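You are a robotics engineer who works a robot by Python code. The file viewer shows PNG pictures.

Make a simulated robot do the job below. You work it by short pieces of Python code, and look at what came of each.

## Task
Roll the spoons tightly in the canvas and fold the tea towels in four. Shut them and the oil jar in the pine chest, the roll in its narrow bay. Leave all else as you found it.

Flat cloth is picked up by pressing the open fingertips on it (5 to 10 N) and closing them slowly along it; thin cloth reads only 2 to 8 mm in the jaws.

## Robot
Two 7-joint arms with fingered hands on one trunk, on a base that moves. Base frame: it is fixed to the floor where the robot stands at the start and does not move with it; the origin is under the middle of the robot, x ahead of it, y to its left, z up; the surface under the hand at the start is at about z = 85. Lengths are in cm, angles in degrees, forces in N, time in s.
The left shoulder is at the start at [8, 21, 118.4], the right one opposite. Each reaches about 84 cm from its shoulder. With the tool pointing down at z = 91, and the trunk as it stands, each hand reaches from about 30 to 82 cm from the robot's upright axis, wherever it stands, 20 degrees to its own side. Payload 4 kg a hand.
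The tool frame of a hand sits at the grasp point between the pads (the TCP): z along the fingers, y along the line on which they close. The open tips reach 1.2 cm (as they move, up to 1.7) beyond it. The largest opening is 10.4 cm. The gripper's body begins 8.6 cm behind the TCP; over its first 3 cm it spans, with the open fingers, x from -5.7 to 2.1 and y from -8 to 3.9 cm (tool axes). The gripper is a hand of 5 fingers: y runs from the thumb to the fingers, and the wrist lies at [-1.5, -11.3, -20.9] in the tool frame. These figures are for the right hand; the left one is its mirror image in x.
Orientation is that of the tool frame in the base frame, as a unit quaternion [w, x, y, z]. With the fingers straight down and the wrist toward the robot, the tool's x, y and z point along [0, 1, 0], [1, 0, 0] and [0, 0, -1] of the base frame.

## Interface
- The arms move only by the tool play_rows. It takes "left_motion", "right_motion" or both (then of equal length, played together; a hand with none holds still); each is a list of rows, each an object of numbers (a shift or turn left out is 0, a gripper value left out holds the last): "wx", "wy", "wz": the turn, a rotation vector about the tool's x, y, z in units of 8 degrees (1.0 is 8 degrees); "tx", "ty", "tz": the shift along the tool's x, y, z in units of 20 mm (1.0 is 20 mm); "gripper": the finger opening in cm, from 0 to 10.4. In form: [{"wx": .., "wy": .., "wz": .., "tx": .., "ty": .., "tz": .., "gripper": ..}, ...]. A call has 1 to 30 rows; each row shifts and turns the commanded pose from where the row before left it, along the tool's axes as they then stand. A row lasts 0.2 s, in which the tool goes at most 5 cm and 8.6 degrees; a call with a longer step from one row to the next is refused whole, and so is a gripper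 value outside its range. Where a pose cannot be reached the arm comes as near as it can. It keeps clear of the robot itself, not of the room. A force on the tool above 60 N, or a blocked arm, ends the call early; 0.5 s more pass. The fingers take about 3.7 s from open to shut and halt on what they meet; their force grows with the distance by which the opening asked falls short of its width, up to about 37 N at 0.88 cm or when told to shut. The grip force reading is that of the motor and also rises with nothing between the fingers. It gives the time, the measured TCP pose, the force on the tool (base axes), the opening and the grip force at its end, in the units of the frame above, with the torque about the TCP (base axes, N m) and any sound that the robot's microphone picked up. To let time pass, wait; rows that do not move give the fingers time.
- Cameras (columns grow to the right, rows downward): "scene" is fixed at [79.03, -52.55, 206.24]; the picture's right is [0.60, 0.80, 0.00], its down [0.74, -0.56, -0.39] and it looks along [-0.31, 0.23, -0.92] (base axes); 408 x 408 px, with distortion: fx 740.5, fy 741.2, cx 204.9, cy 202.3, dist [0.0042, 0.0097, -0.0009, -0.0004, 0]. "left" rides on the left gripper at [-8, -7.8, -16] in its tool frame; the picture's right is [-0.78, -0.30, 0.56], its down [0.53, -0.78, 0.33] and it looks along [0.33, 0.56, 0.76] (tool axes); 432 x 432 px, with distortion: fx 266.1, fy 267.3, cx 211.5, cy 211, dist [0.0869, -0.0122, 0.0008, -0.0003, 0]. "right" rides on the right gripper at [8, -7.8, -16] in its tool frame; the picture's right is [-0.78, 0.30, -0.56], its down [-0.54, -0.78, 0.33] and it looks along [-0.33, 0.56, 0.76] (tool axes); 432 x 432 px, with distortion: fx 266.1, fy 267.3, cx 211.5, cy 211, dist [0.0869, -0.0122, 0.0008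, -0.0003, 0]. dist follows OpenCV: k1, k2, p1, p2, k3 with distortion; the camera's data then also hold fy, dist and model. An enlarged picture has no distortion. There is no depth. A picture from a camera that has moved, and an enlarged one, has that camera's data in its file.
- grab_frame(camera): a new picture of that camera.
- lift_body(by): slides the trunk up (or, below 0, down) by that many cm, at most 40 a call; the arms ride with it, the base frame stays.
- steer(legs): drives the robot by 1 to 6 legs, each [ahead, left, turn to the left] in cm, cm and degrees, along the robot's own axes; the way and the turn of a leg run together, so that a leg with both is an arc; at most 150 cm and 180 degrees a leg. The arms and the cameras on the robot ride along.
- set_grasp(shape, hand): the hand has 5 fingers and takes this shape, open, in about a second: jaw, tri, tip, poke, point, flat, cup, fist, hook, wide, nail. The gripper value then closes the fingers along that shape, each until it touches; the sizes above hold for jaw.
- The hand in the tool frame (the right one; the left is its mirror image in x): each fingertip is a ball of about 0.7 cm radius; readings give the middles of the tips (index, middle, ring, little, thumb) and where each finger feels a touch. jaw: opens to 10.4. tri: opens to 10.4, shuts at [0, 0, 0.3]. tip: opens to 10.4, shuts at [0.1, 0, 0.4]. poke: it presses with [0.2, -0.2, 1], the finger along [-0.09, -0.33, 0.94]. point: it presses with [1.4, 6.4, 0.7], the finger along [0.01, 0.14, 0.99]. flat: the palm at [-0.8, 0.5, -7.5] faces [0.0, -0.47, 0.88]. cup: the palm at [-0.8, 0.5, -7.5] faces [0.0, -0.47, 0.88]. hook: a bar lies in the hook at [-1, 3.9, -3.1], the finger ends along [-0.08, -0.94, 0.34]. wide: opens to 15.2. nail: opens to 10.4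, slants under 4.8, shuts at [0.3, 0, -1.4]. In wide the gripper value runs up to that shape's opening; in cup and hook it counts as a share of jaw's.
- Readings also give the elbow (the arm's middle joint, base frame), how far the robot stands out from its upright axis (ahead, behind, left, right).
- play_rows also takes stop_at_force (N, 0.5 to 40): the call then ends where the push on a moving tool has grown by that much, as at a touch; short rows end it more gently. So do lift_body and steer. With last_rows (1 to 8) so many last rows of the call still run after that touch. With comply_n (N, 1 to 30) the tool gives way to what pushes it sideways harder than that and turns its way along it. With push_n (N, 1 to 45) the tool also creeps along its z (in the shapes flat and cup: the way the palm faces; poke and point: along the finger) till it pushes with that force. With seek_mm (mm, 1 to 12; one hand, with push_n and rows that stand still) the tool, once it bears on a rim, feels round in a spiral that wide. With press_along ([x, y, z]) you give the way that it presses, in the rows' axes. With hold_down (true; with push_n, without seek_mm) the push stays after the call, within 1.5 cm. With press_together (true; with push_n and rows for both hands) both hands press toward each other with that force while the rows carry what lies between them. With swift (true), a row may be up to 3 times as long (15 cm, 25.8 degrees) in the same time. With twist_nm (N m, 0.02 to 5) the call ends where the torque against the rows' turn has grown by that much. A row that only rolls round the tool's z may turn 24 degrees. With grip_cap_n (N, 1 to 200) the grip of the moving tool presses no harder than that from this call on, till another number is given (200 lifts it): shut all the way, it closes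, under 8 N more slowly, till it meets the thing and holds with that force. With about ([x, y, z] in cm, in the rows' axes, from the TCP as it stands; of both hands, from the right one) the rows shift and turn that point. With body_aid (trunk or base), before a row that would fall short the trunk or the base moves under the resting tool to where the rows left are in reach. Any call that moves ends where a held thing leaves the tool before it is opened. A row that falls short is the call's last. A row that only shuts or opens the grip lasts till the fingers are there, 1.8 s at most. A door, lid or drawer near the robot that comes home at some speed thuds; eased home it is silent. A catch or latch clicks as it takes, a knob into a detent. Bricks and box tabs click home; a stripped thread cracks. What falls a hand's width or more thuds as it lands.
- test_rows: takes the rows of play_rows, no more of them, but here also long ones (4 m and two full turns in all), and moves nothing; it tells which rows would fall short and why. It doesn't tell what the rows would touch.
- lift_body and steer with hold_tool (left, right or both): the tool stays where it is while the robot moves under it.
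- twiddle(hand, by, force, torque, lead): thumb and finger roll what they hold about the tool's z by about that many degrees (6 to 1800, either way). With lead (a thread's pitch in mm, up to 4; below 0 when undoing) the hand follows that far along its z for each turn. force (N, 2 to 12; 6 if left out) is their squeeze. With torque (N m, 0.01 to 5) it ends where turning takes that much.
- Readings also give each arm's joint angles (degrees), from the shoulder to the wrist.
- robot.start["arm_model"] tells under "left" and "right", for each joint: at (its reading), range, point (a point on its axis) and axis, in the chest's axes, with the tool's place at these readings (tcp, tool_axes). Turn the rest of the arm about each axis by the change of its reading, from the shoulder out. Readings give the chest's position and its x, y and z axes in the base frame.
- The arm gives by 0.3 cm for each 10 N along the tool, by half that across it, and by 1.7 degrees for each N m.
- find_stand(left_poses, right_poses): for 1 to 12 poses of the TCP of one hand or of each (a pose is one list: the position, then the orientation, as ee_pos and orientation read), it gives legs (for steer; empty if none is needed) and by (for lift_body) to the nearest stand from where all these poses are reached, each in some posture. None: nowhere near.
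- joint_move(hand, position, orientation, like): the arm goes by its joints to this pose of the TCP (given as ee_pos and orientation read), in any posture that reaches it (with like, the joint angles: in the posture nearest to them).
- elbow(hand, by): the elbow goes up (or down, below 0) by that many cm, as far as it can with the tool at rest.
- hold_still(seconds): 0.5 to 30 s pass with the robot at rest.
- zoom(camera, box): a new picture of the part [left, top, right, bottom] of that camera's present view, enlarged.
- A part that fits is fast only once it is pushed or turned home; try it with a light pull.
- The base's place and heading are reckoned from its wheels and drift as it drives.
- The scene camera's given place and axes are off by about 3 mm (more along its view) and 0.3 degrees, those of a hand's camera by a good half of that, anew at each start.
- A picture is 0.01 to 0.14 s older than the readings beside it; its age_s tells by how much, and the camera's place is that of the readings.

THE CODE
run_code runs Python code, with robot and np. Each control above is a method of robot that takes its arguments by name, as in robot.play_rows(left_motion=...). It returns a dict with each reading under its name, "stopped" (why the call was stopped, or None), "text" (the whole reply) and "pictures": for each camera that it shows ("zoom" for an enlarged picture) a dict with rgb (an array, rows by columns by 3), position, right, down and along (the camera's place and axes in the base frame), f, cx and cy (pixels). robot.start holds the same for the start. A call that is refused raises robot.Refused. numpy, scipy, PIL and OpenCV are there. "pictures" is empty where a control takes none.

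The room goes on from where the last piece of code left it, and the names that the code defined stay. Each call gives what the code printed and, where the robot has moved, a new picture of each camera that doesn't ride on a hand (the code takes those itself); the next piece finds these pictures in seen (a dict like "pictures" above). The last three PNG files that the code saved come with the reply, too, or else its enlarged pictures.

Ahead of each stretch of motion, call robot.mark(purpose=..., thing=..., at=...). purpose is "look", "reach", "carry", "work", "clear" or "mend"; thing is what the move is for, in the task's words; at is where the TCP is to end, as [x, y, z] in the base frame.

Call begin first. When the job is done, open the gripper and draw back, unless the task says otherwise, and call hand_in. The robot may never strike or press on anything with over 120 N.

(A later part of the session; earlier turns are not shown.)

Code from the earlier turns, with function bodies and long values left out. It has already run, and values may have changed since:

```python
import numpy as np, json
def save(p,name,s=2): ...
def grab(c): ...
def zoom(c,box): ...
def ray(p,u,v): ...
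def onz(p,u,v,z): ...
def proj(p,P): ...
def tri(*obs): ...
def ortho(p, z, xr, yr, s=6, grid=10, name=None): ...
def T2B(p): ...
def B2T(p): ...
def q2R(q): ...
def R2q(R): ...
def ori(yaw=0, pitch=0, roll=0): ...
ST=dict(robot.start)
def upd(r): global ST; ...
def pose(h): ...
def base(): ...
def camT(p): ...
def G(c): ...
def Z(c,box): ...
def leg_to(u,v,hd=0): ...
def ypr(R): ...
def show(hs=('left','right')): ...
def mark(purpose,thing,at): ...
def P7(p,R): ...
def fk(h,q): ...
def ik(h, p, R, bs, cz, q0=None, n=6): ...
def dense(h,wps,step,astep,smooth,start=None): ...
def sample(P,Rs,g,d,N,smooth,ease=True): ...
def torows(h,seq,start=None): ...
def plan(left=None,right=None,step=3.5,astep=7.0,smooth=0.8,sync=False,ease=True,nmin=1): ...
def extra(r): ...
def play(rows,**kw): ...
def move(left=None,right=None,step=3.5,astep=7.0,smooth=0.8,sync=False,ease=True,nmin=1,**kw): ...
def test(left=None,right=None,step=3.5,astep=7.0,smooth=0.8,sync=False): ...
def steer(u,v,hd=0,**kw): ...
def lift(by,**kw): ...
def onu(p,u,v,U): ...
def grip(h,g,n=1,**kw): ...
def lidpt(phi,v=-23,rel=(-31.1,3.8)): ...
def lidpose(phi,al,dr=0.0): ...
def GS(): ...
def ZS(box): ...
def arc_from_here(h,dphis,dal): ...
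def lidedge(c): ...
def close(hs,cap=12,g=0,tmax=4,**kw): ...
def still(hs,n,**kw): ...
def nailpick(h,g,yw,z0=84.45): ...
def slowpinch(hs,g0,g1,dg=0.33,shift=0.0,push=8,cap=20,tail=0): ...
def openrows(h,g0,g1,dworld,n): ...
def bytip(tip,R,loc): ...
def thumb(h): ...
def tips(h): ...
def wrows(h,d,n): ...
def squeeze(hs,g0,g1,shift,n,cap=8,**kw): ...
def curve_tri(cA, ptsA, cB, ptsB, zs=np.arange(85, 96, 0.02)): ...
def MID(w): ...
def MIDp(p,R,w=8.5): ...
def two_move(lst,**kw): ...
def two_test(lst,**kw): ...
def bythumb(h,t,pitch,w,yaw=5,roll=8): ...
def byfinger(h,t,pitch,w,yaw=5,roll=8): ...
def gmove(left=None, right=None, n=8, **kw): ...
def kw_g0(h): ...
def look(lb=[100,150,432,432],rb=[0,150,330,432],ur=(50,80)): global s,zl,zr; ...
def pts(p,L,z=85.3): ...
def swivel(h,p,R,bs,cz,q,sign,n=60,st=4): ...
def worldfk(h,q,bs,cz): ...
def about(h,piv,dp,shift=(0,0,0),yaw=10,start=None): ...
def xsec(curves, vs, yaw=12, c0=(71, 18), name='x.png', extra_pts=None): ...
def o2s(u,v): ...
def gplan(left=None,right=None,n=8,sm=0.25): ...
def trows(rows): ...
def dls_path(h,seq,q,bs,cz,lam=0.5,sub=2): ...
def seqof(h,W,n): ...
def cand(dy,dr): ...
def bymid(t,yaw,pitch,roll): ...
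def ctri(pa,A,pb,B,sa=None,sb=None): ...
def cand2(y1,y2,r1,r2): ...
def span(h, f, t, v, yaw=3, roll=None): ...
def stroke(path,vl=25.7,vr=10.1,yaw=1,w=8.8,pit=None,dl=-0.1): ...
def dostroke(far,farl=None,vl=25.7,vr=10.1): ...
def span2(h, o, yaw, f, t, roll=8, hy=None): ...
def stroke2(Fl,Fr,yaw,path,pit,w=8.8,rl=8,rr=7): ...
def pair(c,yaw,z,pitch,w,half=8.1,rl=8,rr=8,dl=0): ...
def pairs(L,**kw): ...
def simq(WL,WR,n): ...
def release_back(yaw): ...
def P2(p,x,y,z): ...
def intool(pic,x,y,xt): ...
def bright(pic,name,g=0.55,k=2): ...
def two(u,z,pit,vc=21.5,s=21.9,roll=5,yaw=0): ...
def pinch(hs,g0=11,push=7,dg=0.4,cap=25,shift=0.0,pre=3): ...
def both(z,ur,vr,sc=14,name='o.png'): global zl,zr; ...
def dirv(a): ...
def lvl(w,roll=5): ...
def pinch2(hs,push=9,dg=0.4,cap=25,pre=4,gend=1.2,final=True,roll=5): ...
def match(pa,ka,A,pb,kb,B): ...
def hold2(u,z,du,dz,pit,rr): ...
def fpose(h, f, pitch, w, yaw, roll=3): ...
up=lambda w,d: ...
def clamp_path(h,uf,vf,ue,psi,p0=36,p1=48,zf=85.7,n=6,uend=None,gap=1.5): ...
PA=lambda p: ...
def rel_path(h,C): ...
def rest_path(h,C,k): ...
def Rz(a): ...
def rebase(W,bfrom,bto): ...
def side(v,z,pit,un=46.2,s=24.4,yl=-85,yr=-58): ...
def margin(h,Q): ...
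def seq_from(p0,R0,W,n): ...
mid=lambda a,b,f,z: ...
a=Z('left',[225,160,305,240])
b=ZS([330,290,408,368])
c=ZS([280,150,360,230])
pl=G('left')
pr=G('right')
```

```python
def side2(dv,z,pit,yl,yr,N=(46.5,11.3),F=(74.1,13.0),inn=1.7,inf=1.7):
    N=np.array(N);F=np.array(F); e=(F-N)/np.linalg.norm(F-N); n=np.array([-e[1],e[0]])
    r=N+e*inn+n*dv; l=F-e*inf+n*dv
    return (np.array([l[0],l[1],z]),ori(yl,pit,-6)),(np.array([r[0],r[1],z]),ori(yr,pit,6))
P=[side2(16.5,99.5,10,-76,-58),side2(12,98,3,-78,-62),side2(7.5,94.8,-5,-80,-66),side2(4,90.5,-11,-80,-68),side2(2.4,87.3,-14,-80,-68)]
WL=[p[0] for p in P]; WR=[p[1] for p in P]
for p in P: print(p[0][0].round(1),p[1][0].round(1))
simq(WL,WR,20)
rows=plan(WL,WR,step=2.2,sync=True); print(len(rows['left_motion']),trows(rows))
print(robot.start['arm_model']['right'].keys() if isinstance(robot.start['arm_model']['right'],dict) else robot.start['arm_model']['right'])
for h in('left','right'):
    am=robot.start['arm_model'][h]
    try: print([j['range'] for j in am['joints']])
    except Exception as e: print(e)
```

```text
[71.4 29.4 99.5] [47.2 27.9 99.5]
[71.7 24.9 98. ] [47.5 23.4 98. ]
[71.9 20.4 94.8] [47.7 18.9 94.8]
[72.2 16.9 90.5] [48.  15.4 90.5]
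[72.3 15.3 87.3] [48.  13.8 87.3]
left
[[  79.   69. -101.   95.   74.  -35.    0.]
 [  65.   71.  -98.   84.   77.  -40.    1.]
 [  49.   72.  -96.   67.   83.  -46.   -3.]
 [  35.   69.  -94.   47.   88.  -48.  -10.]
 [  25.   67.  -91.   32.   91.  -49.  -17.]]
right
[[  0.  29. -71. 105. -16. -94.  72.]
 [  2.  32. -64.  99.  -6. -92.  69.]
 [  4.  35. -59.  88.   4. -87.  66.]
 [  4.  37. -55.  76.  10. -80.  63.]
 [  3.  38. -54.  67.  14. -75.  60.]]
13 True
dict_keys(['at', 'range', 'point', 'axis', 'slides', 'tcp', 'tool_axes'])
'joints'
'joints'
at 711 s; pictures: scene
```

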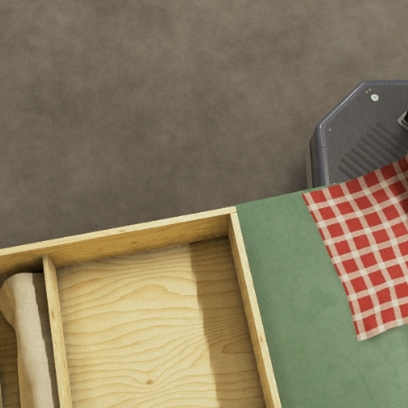

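```python
print(robot.start['arm_model']['right']['range'],robot.start['arm_model']['left']['range'])
P[-1]=side2(2.7,88.0,-13,-80,-68)
WL=[p[0] for p in P]; WR=[p[1] for p in P]
mark('work','red tea towel: first fold',WL[-1][0])
rows=plan(WL,WR,step=2.0,sync=True)
play(rows)
show(['left','right'])
pl=G('left'); pr=G('right'); save(pl,'a.png'); save(pr,'b.png')
c=ZS([228,170,408,350]); save(c,'c.png')
```

```text
[[-107.0, 107.0], [-66.0, 124.0], [-147.0, 147.0], [2.0, 147.0], [-164.0, 164.0], [-115.0, 115.0], [-172.0, 172.0]] [[-107.0, 107.0], [-66.0, 124.0], [-147.0, 147.0], [2.0, 147.0], [-164.0, 164.0], [-115.0, 115.0], [-172.0, 172.0]]
  | left joints allow a turn about the tool's z of: [20.0, -90.0] / right joints allow a turn about the tool's z of: [80.0, -120.0] / stops so far: 1, the hardest at 65 N
left p [72.17 15.55 88.02] ypr [-80.2 -13.2  -5.9] F [1.3 1.9 1.4] w 0.0 gf 24.7 elb [ 67.  50. 120.] J [29.3, 67.4, -92.9, 38.8, 89.1, -48.4, -13.4]
right p [48.06 14.02 87.94] ypr [-68.1 -13.1   6. ] F [-0.5 -0.2 -0.4] w 0.12 gf 25.2 elb [ 13.  24. 107.] J [2.8, 36.9, -53.6, 70.2, 11.3, -76.3, 60.6]
base [ 19.38  57.47 -58.02] chest z 131.79 t 714.6 stopped None
at 715 s; pictures: scene, a.png, b.png, c.png
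```

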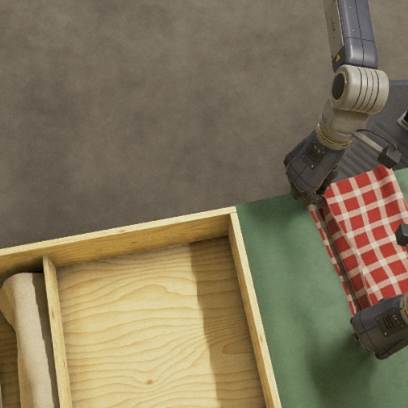

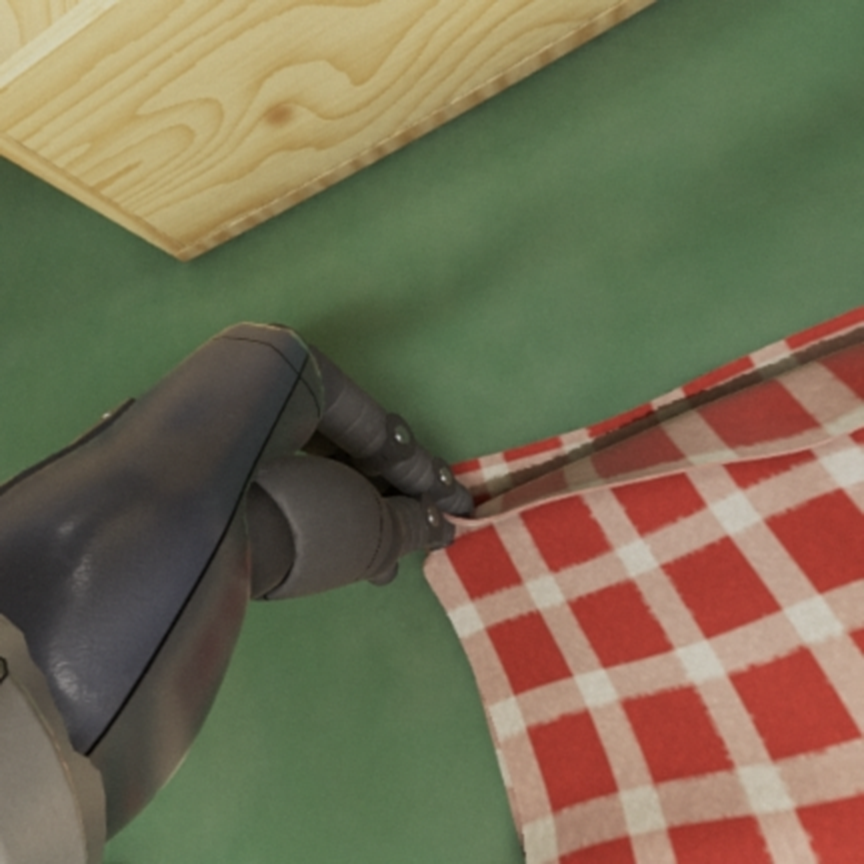

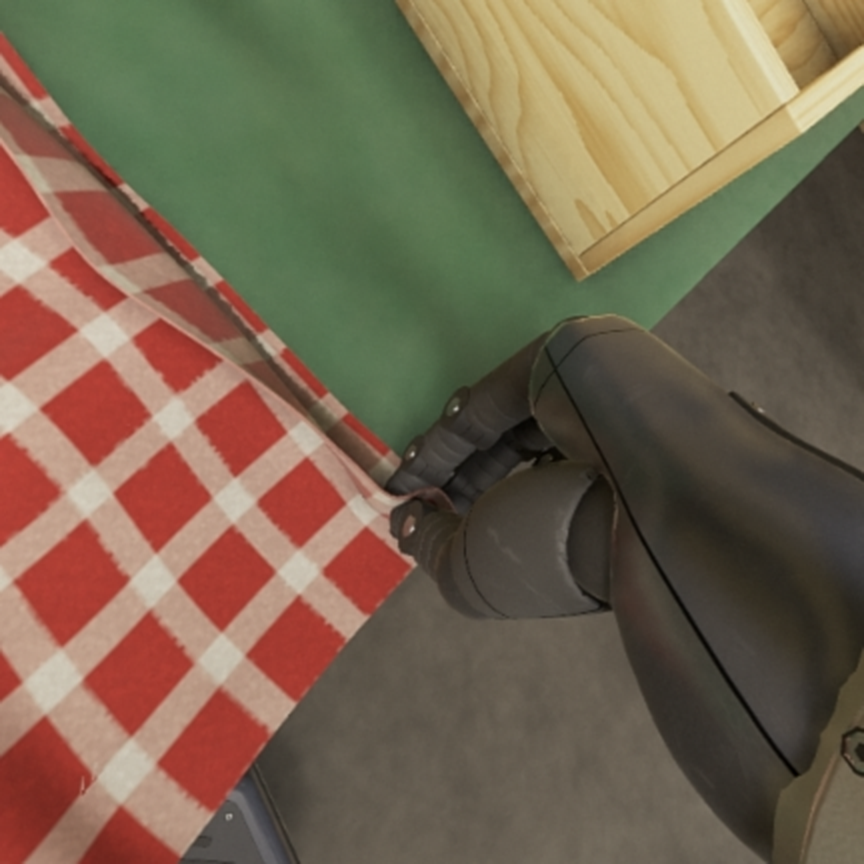

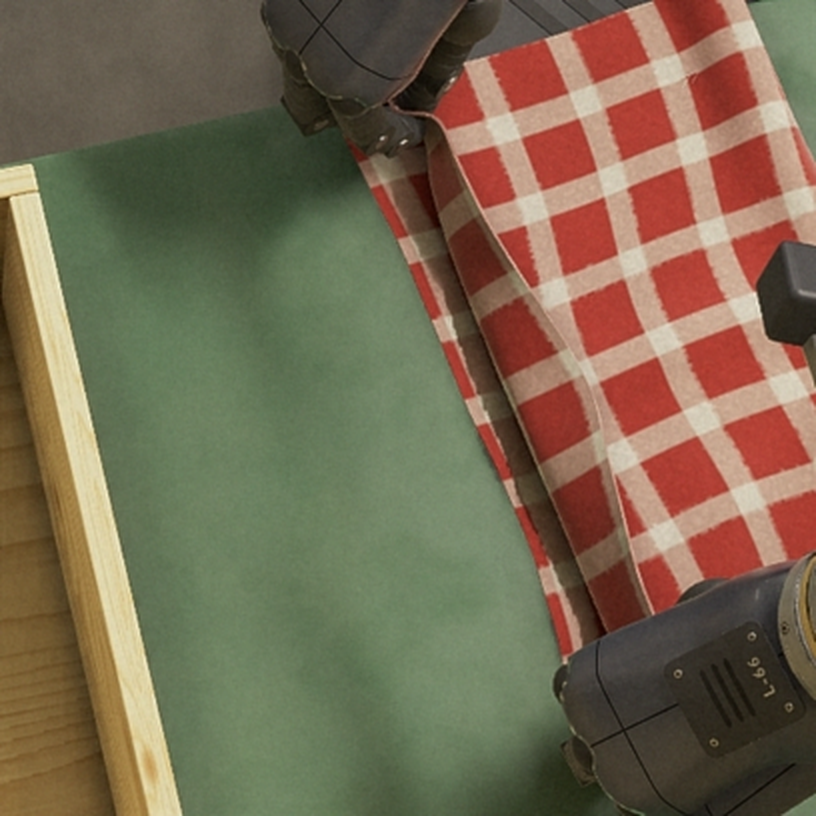

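```python
P=[side2(3.0,87.6,-24,-80,-70,inn=1.5,inf=1.5),side2(3.0,87.3,-35,-80,-72,inn=1.4,inf=1.4)]
WL=[p[0] for p in P]; WR=[p[1] for p in P]
rows=plan(WL,WR,step=2.0,sync=True); print(trows(rows))
for bs in [(19.4,57.5,-58),(19.4,49,-58),(19.4,47,-62)]:
  for cz in (131.8,126):
    for h,W in(('left',WL),('right',WR)):
        print(bs,cz,h,ik(h,W[-1][0],W[-1][1],bs,cz,ST[h+'_joint angles'],60))
```

```text
TEST left hand would fall short: row 4 (row 4: joint 4 at its end (1 is at the shoulder); short by 0.2 cm and 5.0 degrees; the last pose is in reach with the trunk moved by -15.0 cm; with body_aid the robot looks for a place from which the rows are in reach)
left fingertips at the last pose, as now bent (base frame): [[72.1, -14.6, 86.7], [73.8, -14.9, 86.4], [75.6, -14.9, 87.5], [77.0, -16.2, 87.8], [73.0, -14.6, 87.0]]
right fingertips at the last pose, as now bent (base frame): [[50.1, -6.7, 86.5], [48.3, -6.2, 86.5], [46.8, -5.6, 87.2], [45.0, -6.4, 87.6], [49.6, -6.1, 87.2]]
False
(19.4, 57.5, -58) 131.8 left (np.float64(2.23), array([  7.,  70., -93.,   5.,  96., -65., -22.]), array([ 61.,  41., 122.]))
(19.4, 57.5, -58) 131.8 right (np.float64(0.0), array([ -4.,  47., -43.,  48.,  32., -82.,  52.]), array([ 17.,  22., 110.]))
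(19.4, 57.5, -58) 126 left (np.float64(1.12), array([  7.,  75., -91.,   5.,  95., -73., -21.]), array([ 61.,  41., 119.]))
(19.4, 57.5, -58) 126 right (np.float64(0.0), array([ -2.,  50., -42.,  56.,  32., -91.,  54.]), array([ 17.,  21., 106.]))
(19.4, 49, -58) 131.8 left (np.float64(0.0), array([ 25.,  69., -96.,  30.,  90., -68., -14.]), array([ 66.,  40., 121.]))
(19.4, 49, -58) 131.8 right (np.float64(0.0), array([ -5.,  39., -47.,  63.,  28., -87.,  63.]), array([ 16.,  16., 108.]))
(19.4, 49, -58) 126 left (np.float64(0.0), array([ 30.,  75., -97.,  40.,  91., -73.,  -9.]), array([ 68.,  42., 119.]))
(19.4, 49, -58) 126 right (np.float64(0.0), array([ -5.,  43., -45.,  70.,  30., -96.,  65.]), array([ 16.,  15., 103.]))
(19.4, 47, -62) 131.8 left (np.float64(0.0), array([  39.,   70., -101.,   43.,   89.,  -67.,   -9.]), array([ 68.,  41., 122.]))
(19.4, 47, -62) 131.8 right (np.float64(0.0), array([-12.,  41., -47.,  61.,  29., -86.,  65.]), array([ 15.,  15., 108.]))
(19.4, 47, -62) 126 left (np.float64(0.0), array([  42.,   76., -100.,   51.,   90.,  -72.,   -5.]), array([ 70.,  42., 119.]))
(19.4, 47, -62) 126 right (np.float64(0.0), array([-11.,  44., -46.,  68.,  31., -95.,  67.]), array([ 16.,  14., 104.]))
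at 715 s; pictures: scene
```

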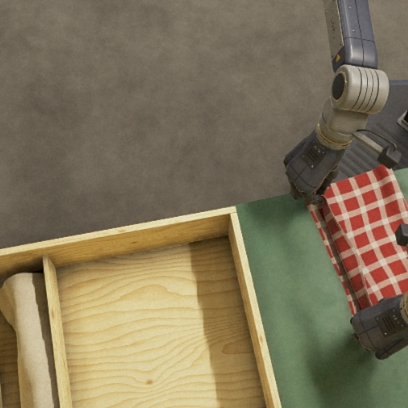

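```python
mark('work','red tea towel: first fold, tip the hem down',WL[-1][0])
steer(19.4,47,-61,hold_tool='both')
show(['left','right'])
rows=plan(WL,WR,step=2.0,sync=True)
if trows(rows):
    play(rows,stop_at_force=8)
show(['left','right'])
pl=G('left'); pr=G('right'); save(pl,'a.png'); save(pr,'b.png')
c=ZS([228,170,408,350]); save(c,'c.png')
```

```text
| stops so far: 1, the hardest at 65 N
left p [72.15 15.48 88.04] ypr [-80.1 -13.1  -6.2] F [-1.1 -0.3  1.2] w 0.0 gf 25.3 elb [ 69.  51. 120.] J [58.4, 67.0, -102.7, 67.4, 81.5, -46.9, -6.4]
right p [47.97 14.01 87.97] ypr [-68.3 -13.1   5.9] F [-1.   0.3 -1.2] w 0.12 gf 24.2 elb [ 12.  16. 106.] J [-7.3, 32.6, -58.0, 78.0, 6.2, -83.3, 73.7]
base [ 19.31  46.78 -60.82] chest z 131.74 t 717.2 stopped None
  | left joints allow a turn about the tool's z of: [30.0, -90.0] / right joints allow a turn about the tool's z of: [60.0, -110.0] / stops so far: 1, the hardest at 65 N
left p [72.46 15.91 87.28] ypr [-80.  -35.1  -5.9] F [-1.1  1.8  1.2] w 0.0 gf 25.2 elb [ 69.  41. 122.] J [38.9, 69.8, -100.7, 44.4, 88.1, -67.2, -8.6]
right p [47.82 14.4  87.34] ypr [-71.7 -35.    6.5] F [ 0.8  1.  -1. ] w 0.12 gf 24.8 elb [ 15.  15. 108.] J [-10.7, 39.3, -46.8, 63.9, 27.9, -87.1, 66.1]
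base [ 19.31  46.81 -60.82] chest z 131.74 t 718.9 stopped None
at 719 s; pictures: scene, a.png, b.png, c.png
```

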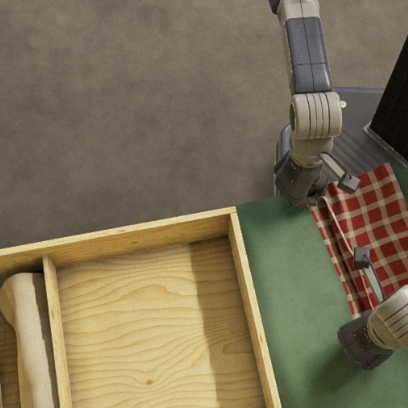

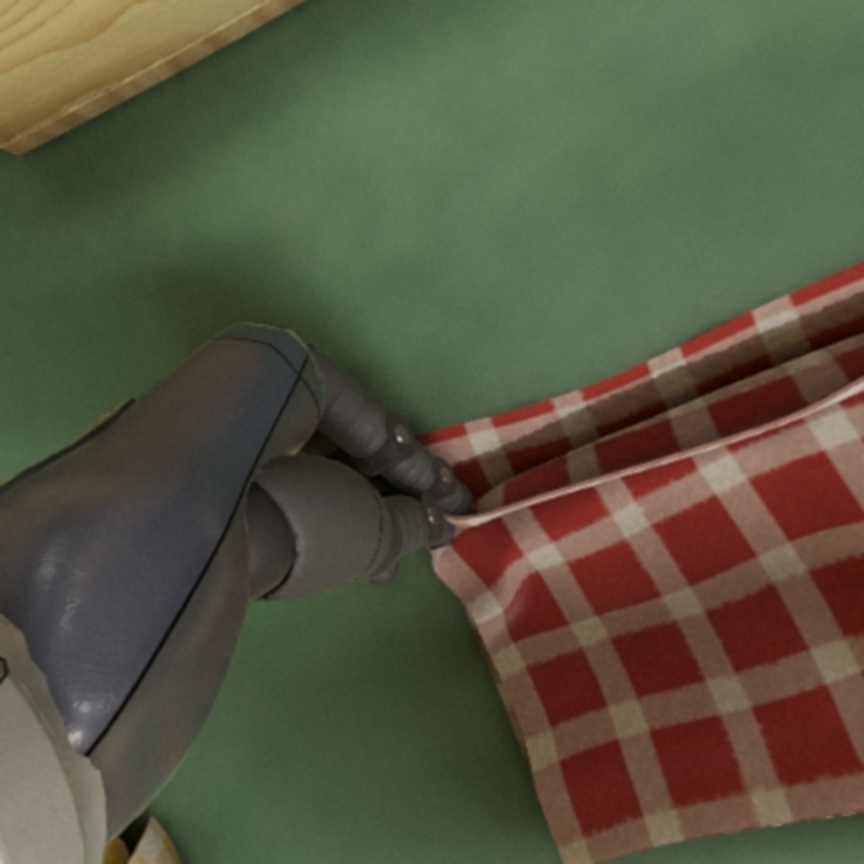

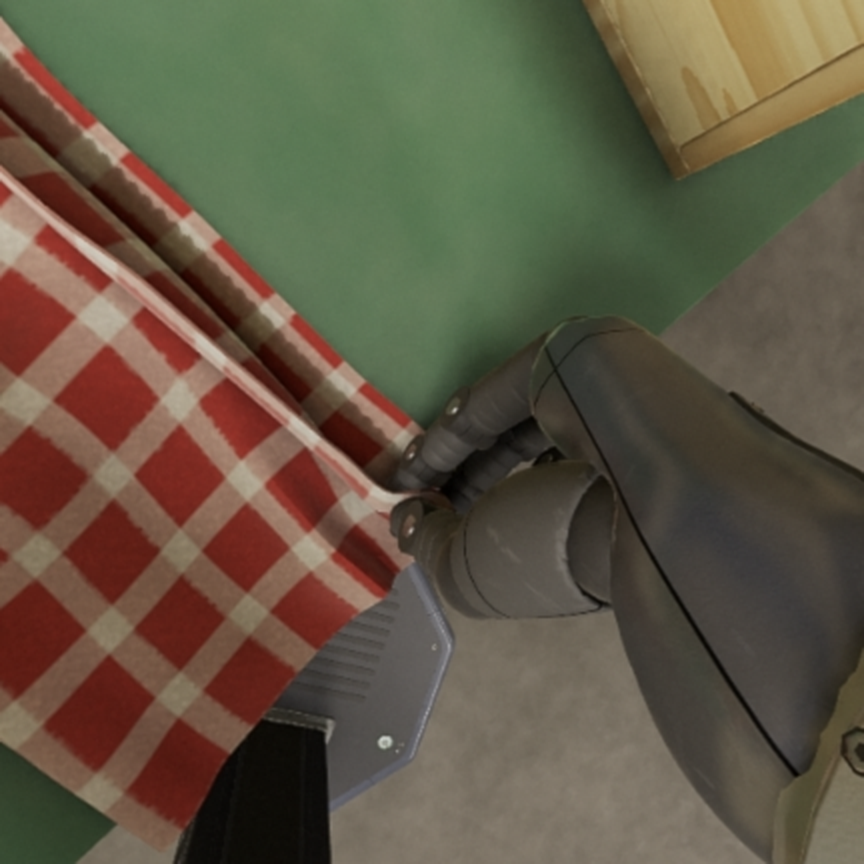

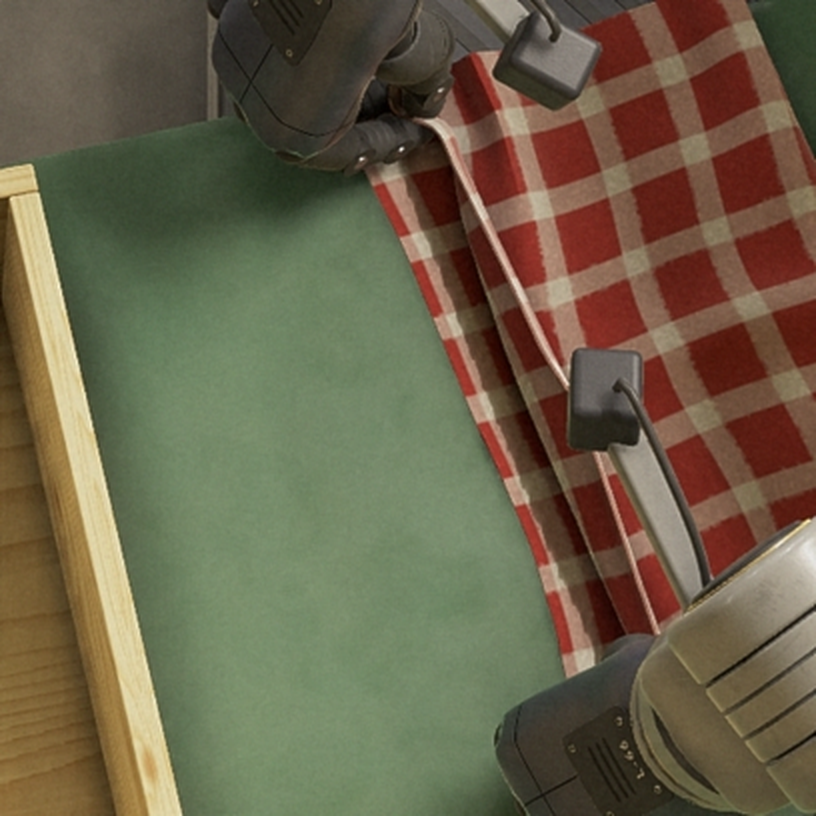

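```python
both(85.5,(40,80),(6,36),20,'o.png')
```

```text
at 719 s; pictures: o.png
```

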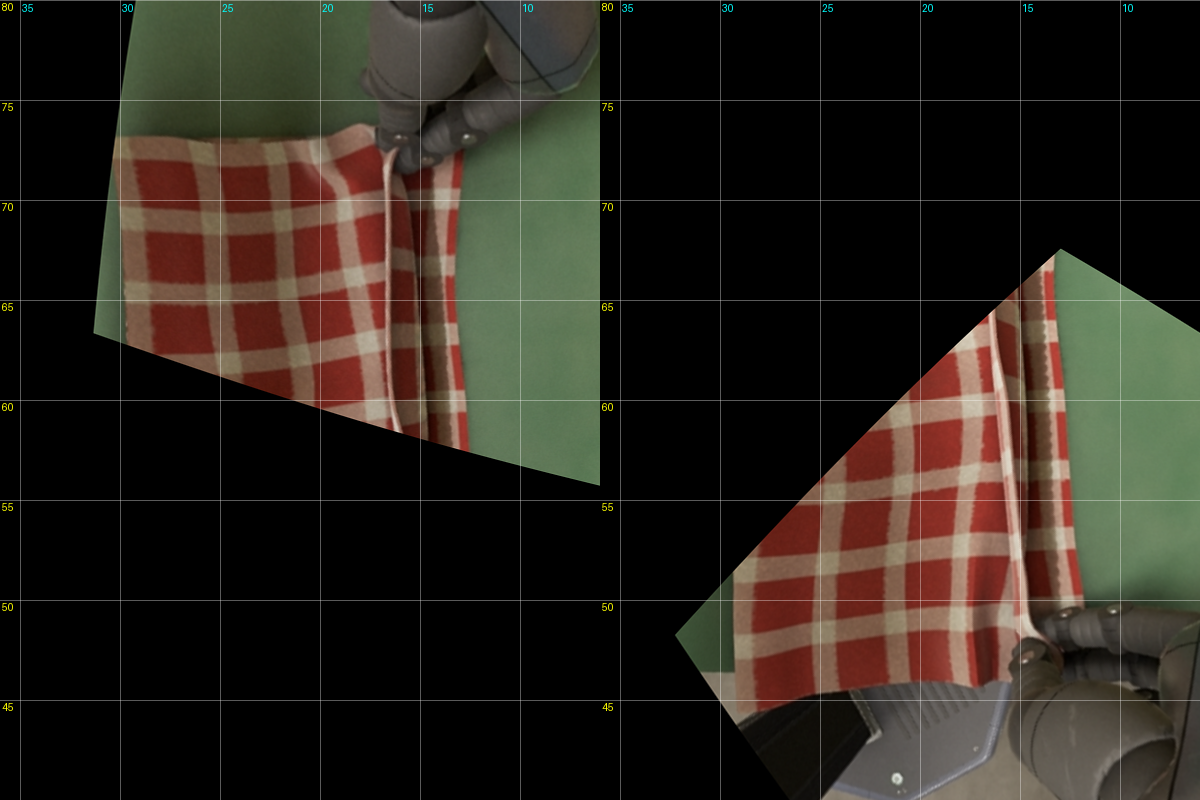

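```python
a=Z('left',[200,150,432,382]); bright(a,'a.png',0.7,1.2) if False else save(a,'a.png')
b=Z('right',[0,40,260,300]); save(b,'b.png')
c=ZS([300,180,380,260]); save(c,'c.png')
```

```text
at 719 s; pictures: a.png, b.png, c.png
```

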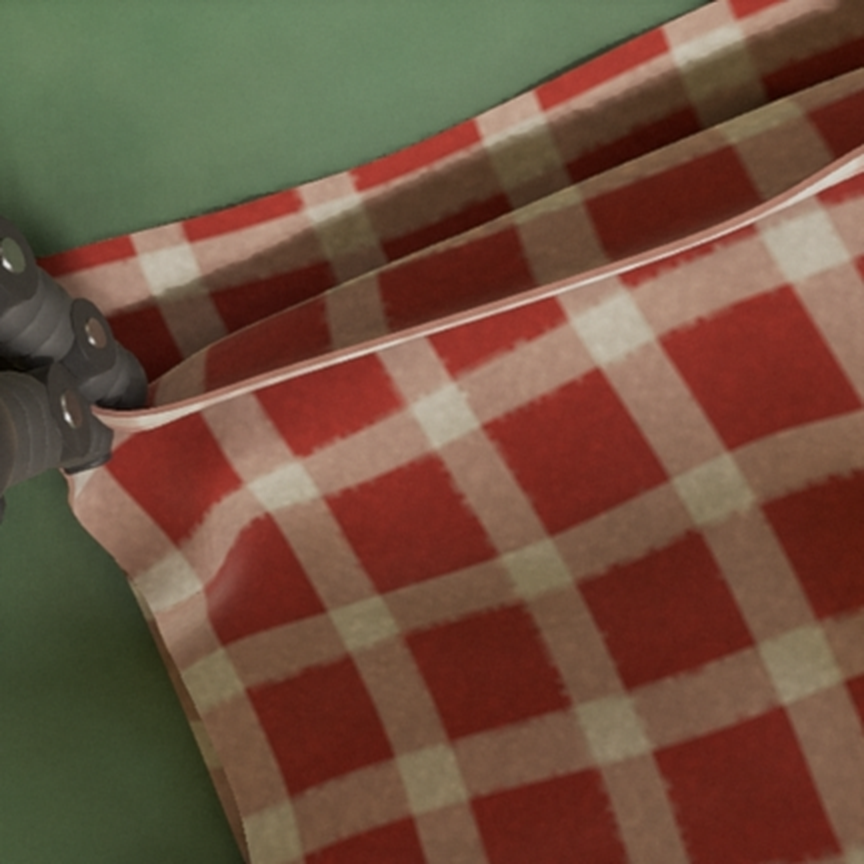

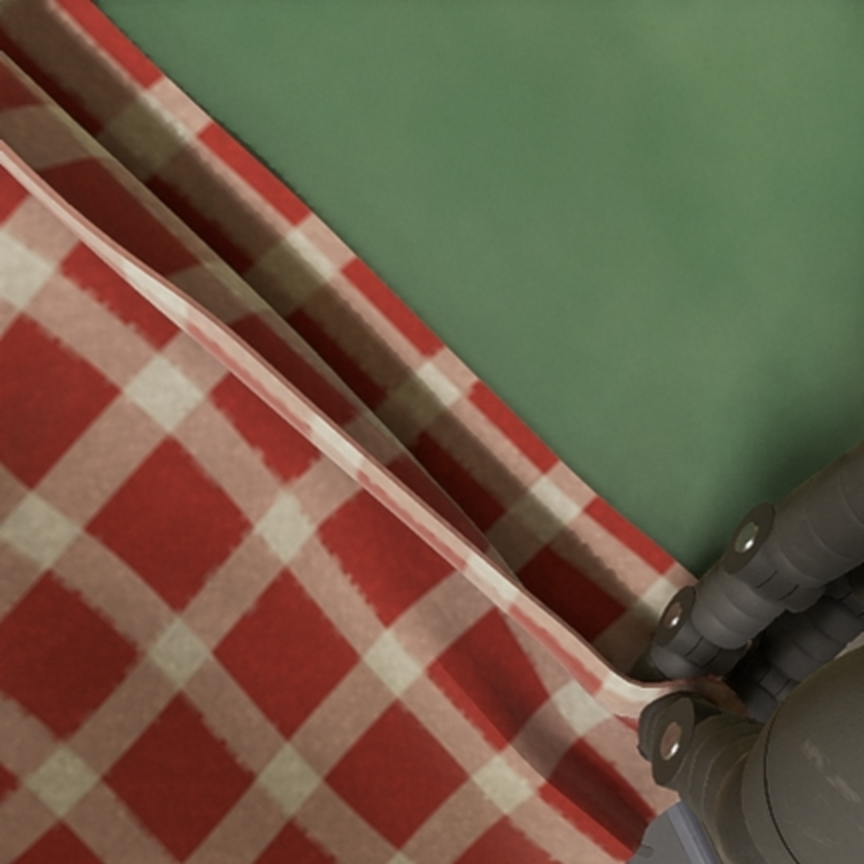

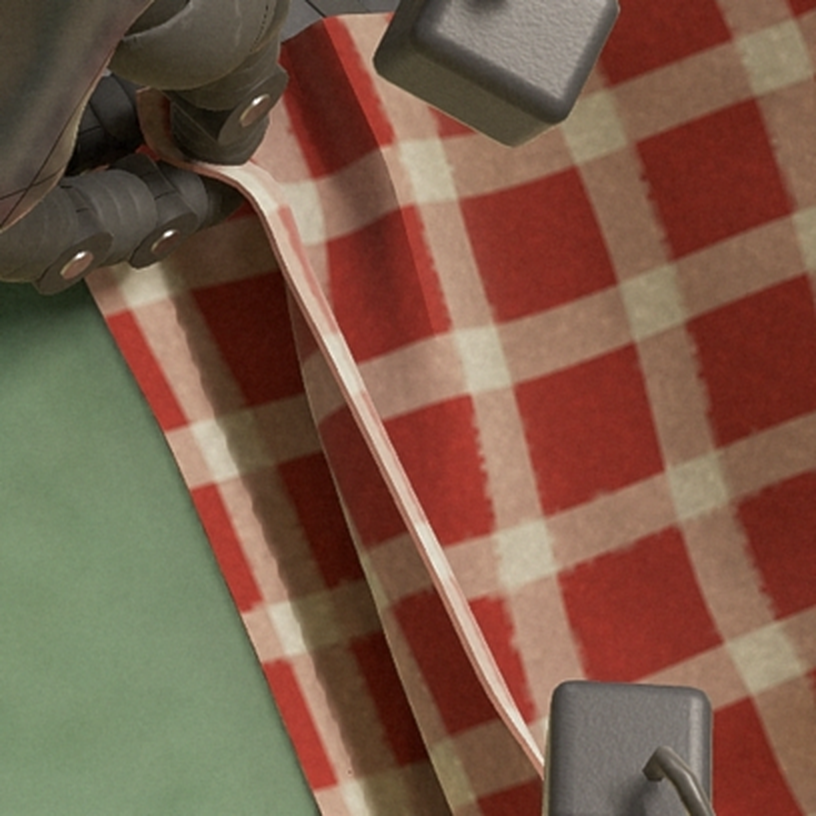

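```python
def s3(dv,z,pit,yl,yr,k=1,**kw):
    L=side2(dv+0.4*k,z,pit,yl,yr,**kw)[0]; R=side2(dv-0.6*k,z,pit,yl,yr,**kw)[1]; return L,R
kw=dict(inn=1.45,inf=1.45)
up=[s3(5.5,91.5,-22,-80,-68,0,**kw),s3(10,95.8,-10,-79,-64,0,**kw),s3(16.5,99.3,0,-78,-60,0.5,**kw)]
dn=[s3(13.3,97.1,-6,-79,-62,0.7,**kw),s3(9.1,94.1,-15,-80,-66,**kw),s3(5.8,90.2,-26,-80,-70,**kw),s3(3.9,87.4,-35,-80,-72,**kw)]
P=up+dn
WL=[p[0] for p in P]; WR=[p[1] for p in P]
simq(WL,WR,28)
rows=plan(WL[:3],WR[:3],step=2.5,sync=True); print(len(rows['left_motion']),trows(rows))
```

```text
left
[[  57.   72. -101.   68.   84.  -59.   -4.]
 [  77.   73. -101.   88.   81.  -52.   -4.]
 [  99.   72. -102.  102.   85.  -48.  -16.]
 [  87.   73. -102.   95.   82.  -50.   -9.]
 [  71.   73. -102.   83.   82.  -55.   -4.]
 [  54.   72. -102.   65.   85.  -61.   -4.]
 [  40.   70. -102.   46.   88.  -67.   -9.]]
right
[[ -10.   36.  -53.   80.   16.  -92.   72.]
 [ -14.   35.  -60.   93.    5.  -99.   79.]
 [ -23.   36.  -65.  100.   -4. -107.   86.]
 [ -17.   35.  -63.   96.    1. -102.   82.]
 [ -12.   35.  -57.   88.   10.  -97.   77.]
 [ -10.   37.  -51.   76.   20.  -91.   72.]
 [ -11.   40.  -47.   63.   28.  -87.   66.]]
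9 True
at 719 s; pictures: scene
```

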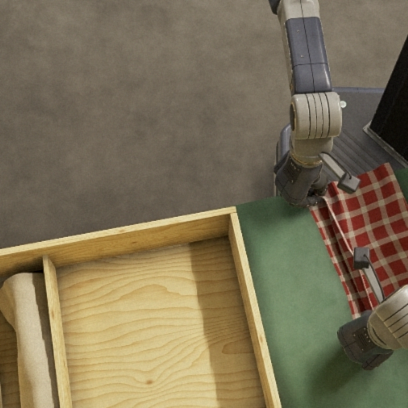

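```python
mark('mend','red tea towel: even up the first fold',WL[-1][0])
play(rows)
rows=plan(WL[3:],WR[3:],step=2.0,sync=True)
if trows(rows): play(rows)
show(['left','right'])
both(85.5,(40,80),(6,36),20,'o.png')
c=ZS([228,170,408,350]); save(c,'c.png')
```

```text
| left joints allow a turn about the tool's z of: [160.0, -160.0] / right joints allow a turn about the tool's z of: [10.0, -260.0] / stops so far: 1, the hardest at 65 N
  | left joints allow a turn about the tool's z of: [40.0, -100.0] / right joints allow a turn about the tool's z of: [60.0, -110.0] / stops so far: 1, the hardest at 65 N
left p [72.41 17.1  87.58] ypr [-80.  -34.5  -6.4] F [-0.   2.1  0.3] w 0.0 gf 25.0 elb [ 69.  43. 122.] J [42.4, 70.6, -102.5, 48.9, 88.7, -66.3, -7.4]
right p [47.81 14.74 87.42] ypr [-71.9 -34.9   5.7] F [-0.7  0.3 -2.7] w 0.12 gf 25.1 elb [ 15.  15. 108.] J [-11.0, 39.6, -47.4, 64.1, 28.0, -87.7, 66.6]
base [ 19.31  46.81 -60.82] chest z 131.66 t 723.8 stopped None
at 724 s; pictures: scene, o.png, c.png
```

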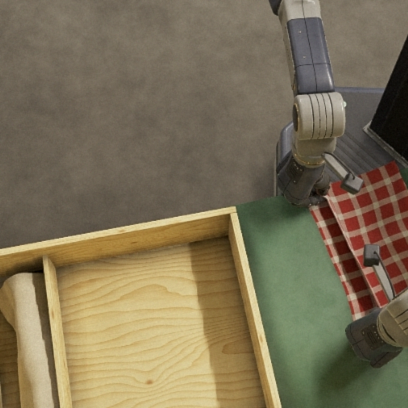

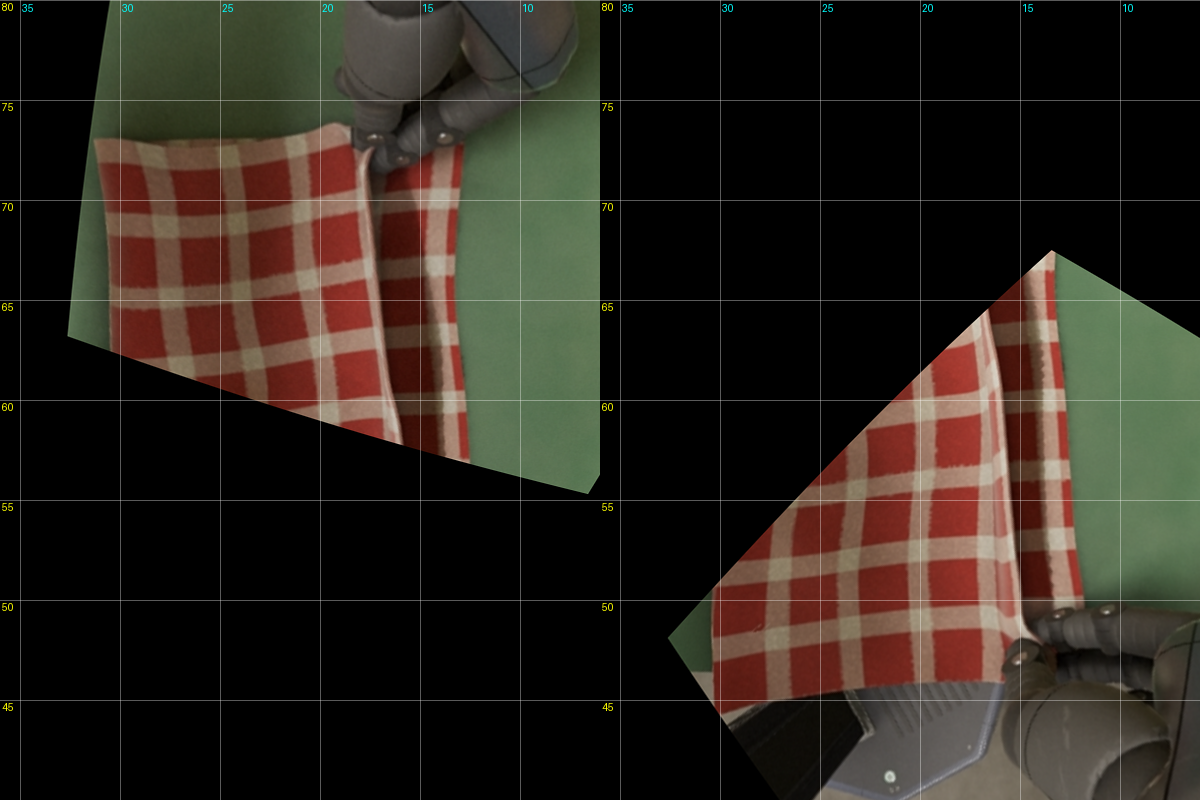

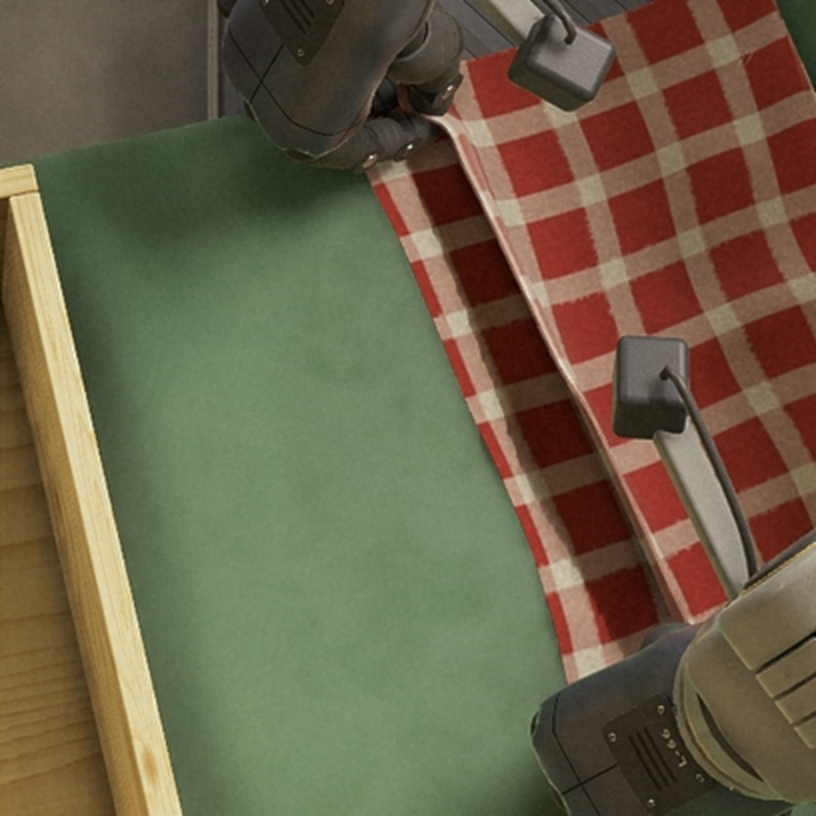

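```python
W={}
for h in('left','right'):
    p,R=pose(h); zax=R[:,2]; up_=np.array([0,0,1.])
    yl=-80 if h=='left' else -72; rl=-6 if h=='left' else 6
    W[h]=[(p+up_*0.2,R,1.4),(p-zax*1.5+up_*0.2+np.array([0,-0.6,0]),R,1.8),(p-zax*3.5+np.array([0,-1.2,0.3]),R,2.2),(p-zax*3.5+np.array([0,-1.2,5]),ori(yl,-25,rl),2.8),(p+np.array([0,-1.5,13]),ori(yl+5,-8,rl),3.4)]
mark('clear','red tea towel',W['left'][-1][0])
rows=gplan(W['left'],W['right'],n=12)
if trows(rows): play(rows)
show(['left','right'])
both(85.5,(40,80),(6,36),20,'o.png')
c=ZS([228,150,408,330]); save(c,'c.png')
```

```text
| left joints allow a turn about the tool's z of: [100.0, -160.0] / right joints allow a turn about the tool's z of: [110.0, -220.0] / stops so far: 1, the hardest at 65 N
left p [ 72.43  15.67 100.62] ypr [-75.   -8.   -5.7] F [0.8 1.2 0.4] w 3.39 gf 0.0 elb [ 71.  55. 127.] J [65.9, 79.9, -97.4, 84.8, 82.2, -52.3, 7.9]
right p [ 47.75  13.22 100.37] ypr [-67.2  -8.1   5.9] F [ 0.3 -0.3  1.5] w 3.47 gf 0.3 elb [ 15.  13. 109.] J [-6.6, 43.1, -57.3, 92.5, 10.9, -100.9, 72.9]
base [ 19.31  46.81 -60.82] chest z 131.74 t 728.1 stopped None
at 728 s; pictures: scene, o.png, c.png
```

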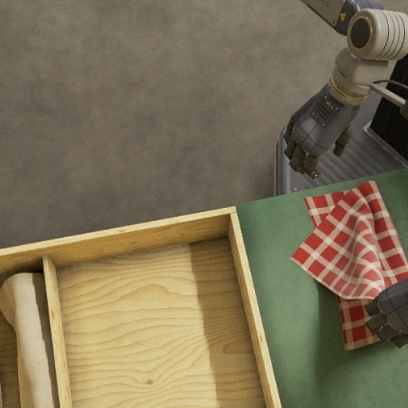

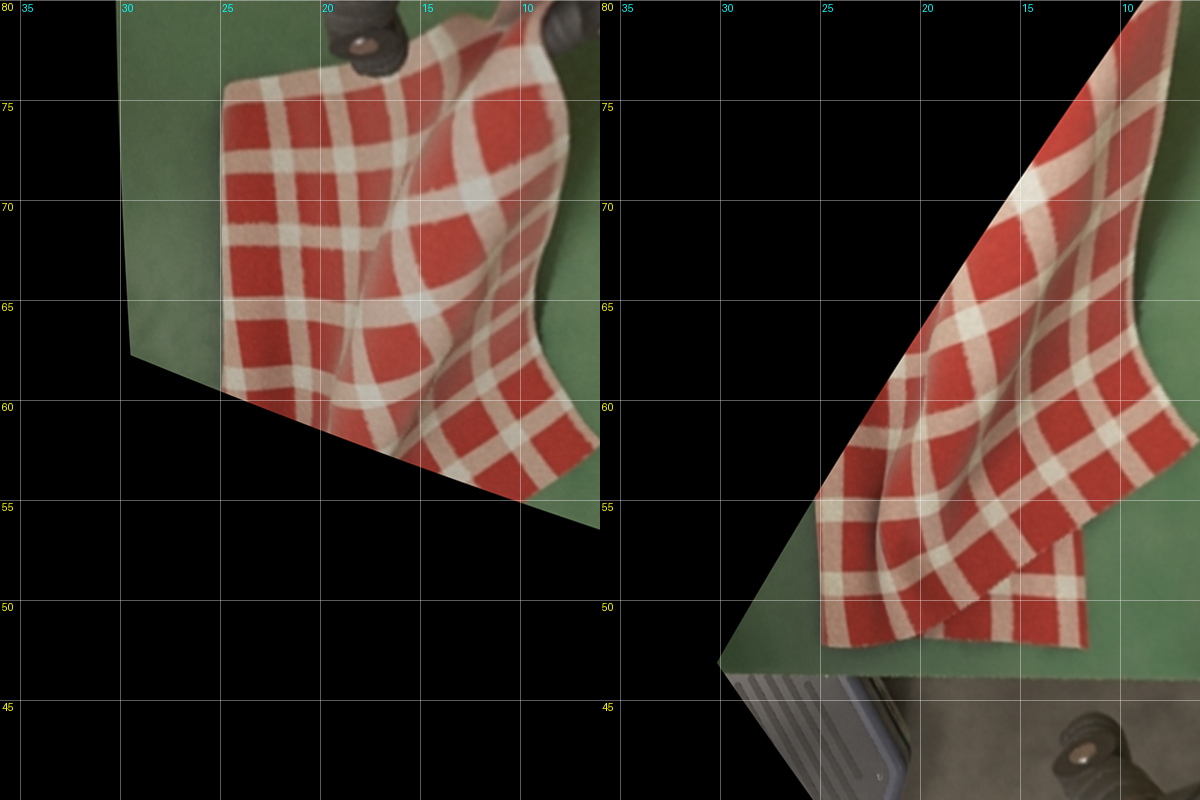

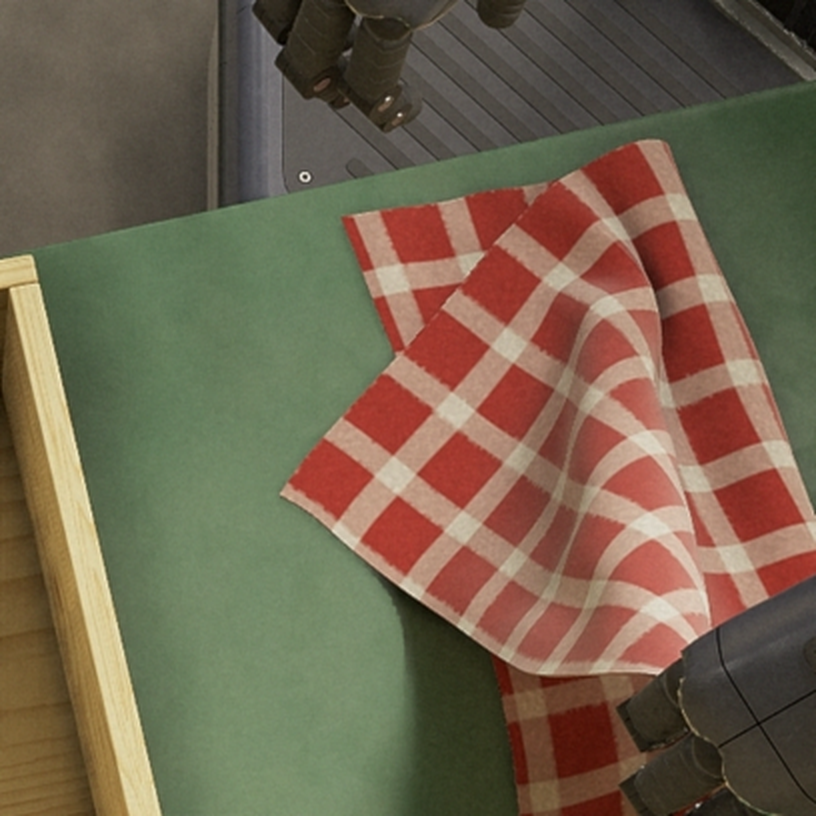

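```python
pl=G('left'); pr=G('right'); save(pl,'a.png'); save(pr,'b.png')
c=Z('left',[170,190,270,290]); save(c,'c.png')
print(tips('left'))
print([ (k,v) for k,v in ST.items() if 'left' in k and ('touch' in k or 'finger' in k)])
```

```text
[[ 72.42  13.23 100.  ]
 [ 74.13  13.66  99.82]
 [ 75.71  14.06  99.98]
 [ 77.24  14.2  101.09]
 [ 71.73  18.09 100.66]]
[('left_fingertips', [[-0.62, 2.42, 0.35], [1.16, 2.47, 0.35], [2.76, 2.47, 0.03], [4.16, 2.57, -1.25], [-0.02, -2.5, 0.31]]), ('left_touch', [None, None, [3.11, -0.03, 0.84], None, None])]
at 728 s; pictures: a.png, b.png, c.png
```

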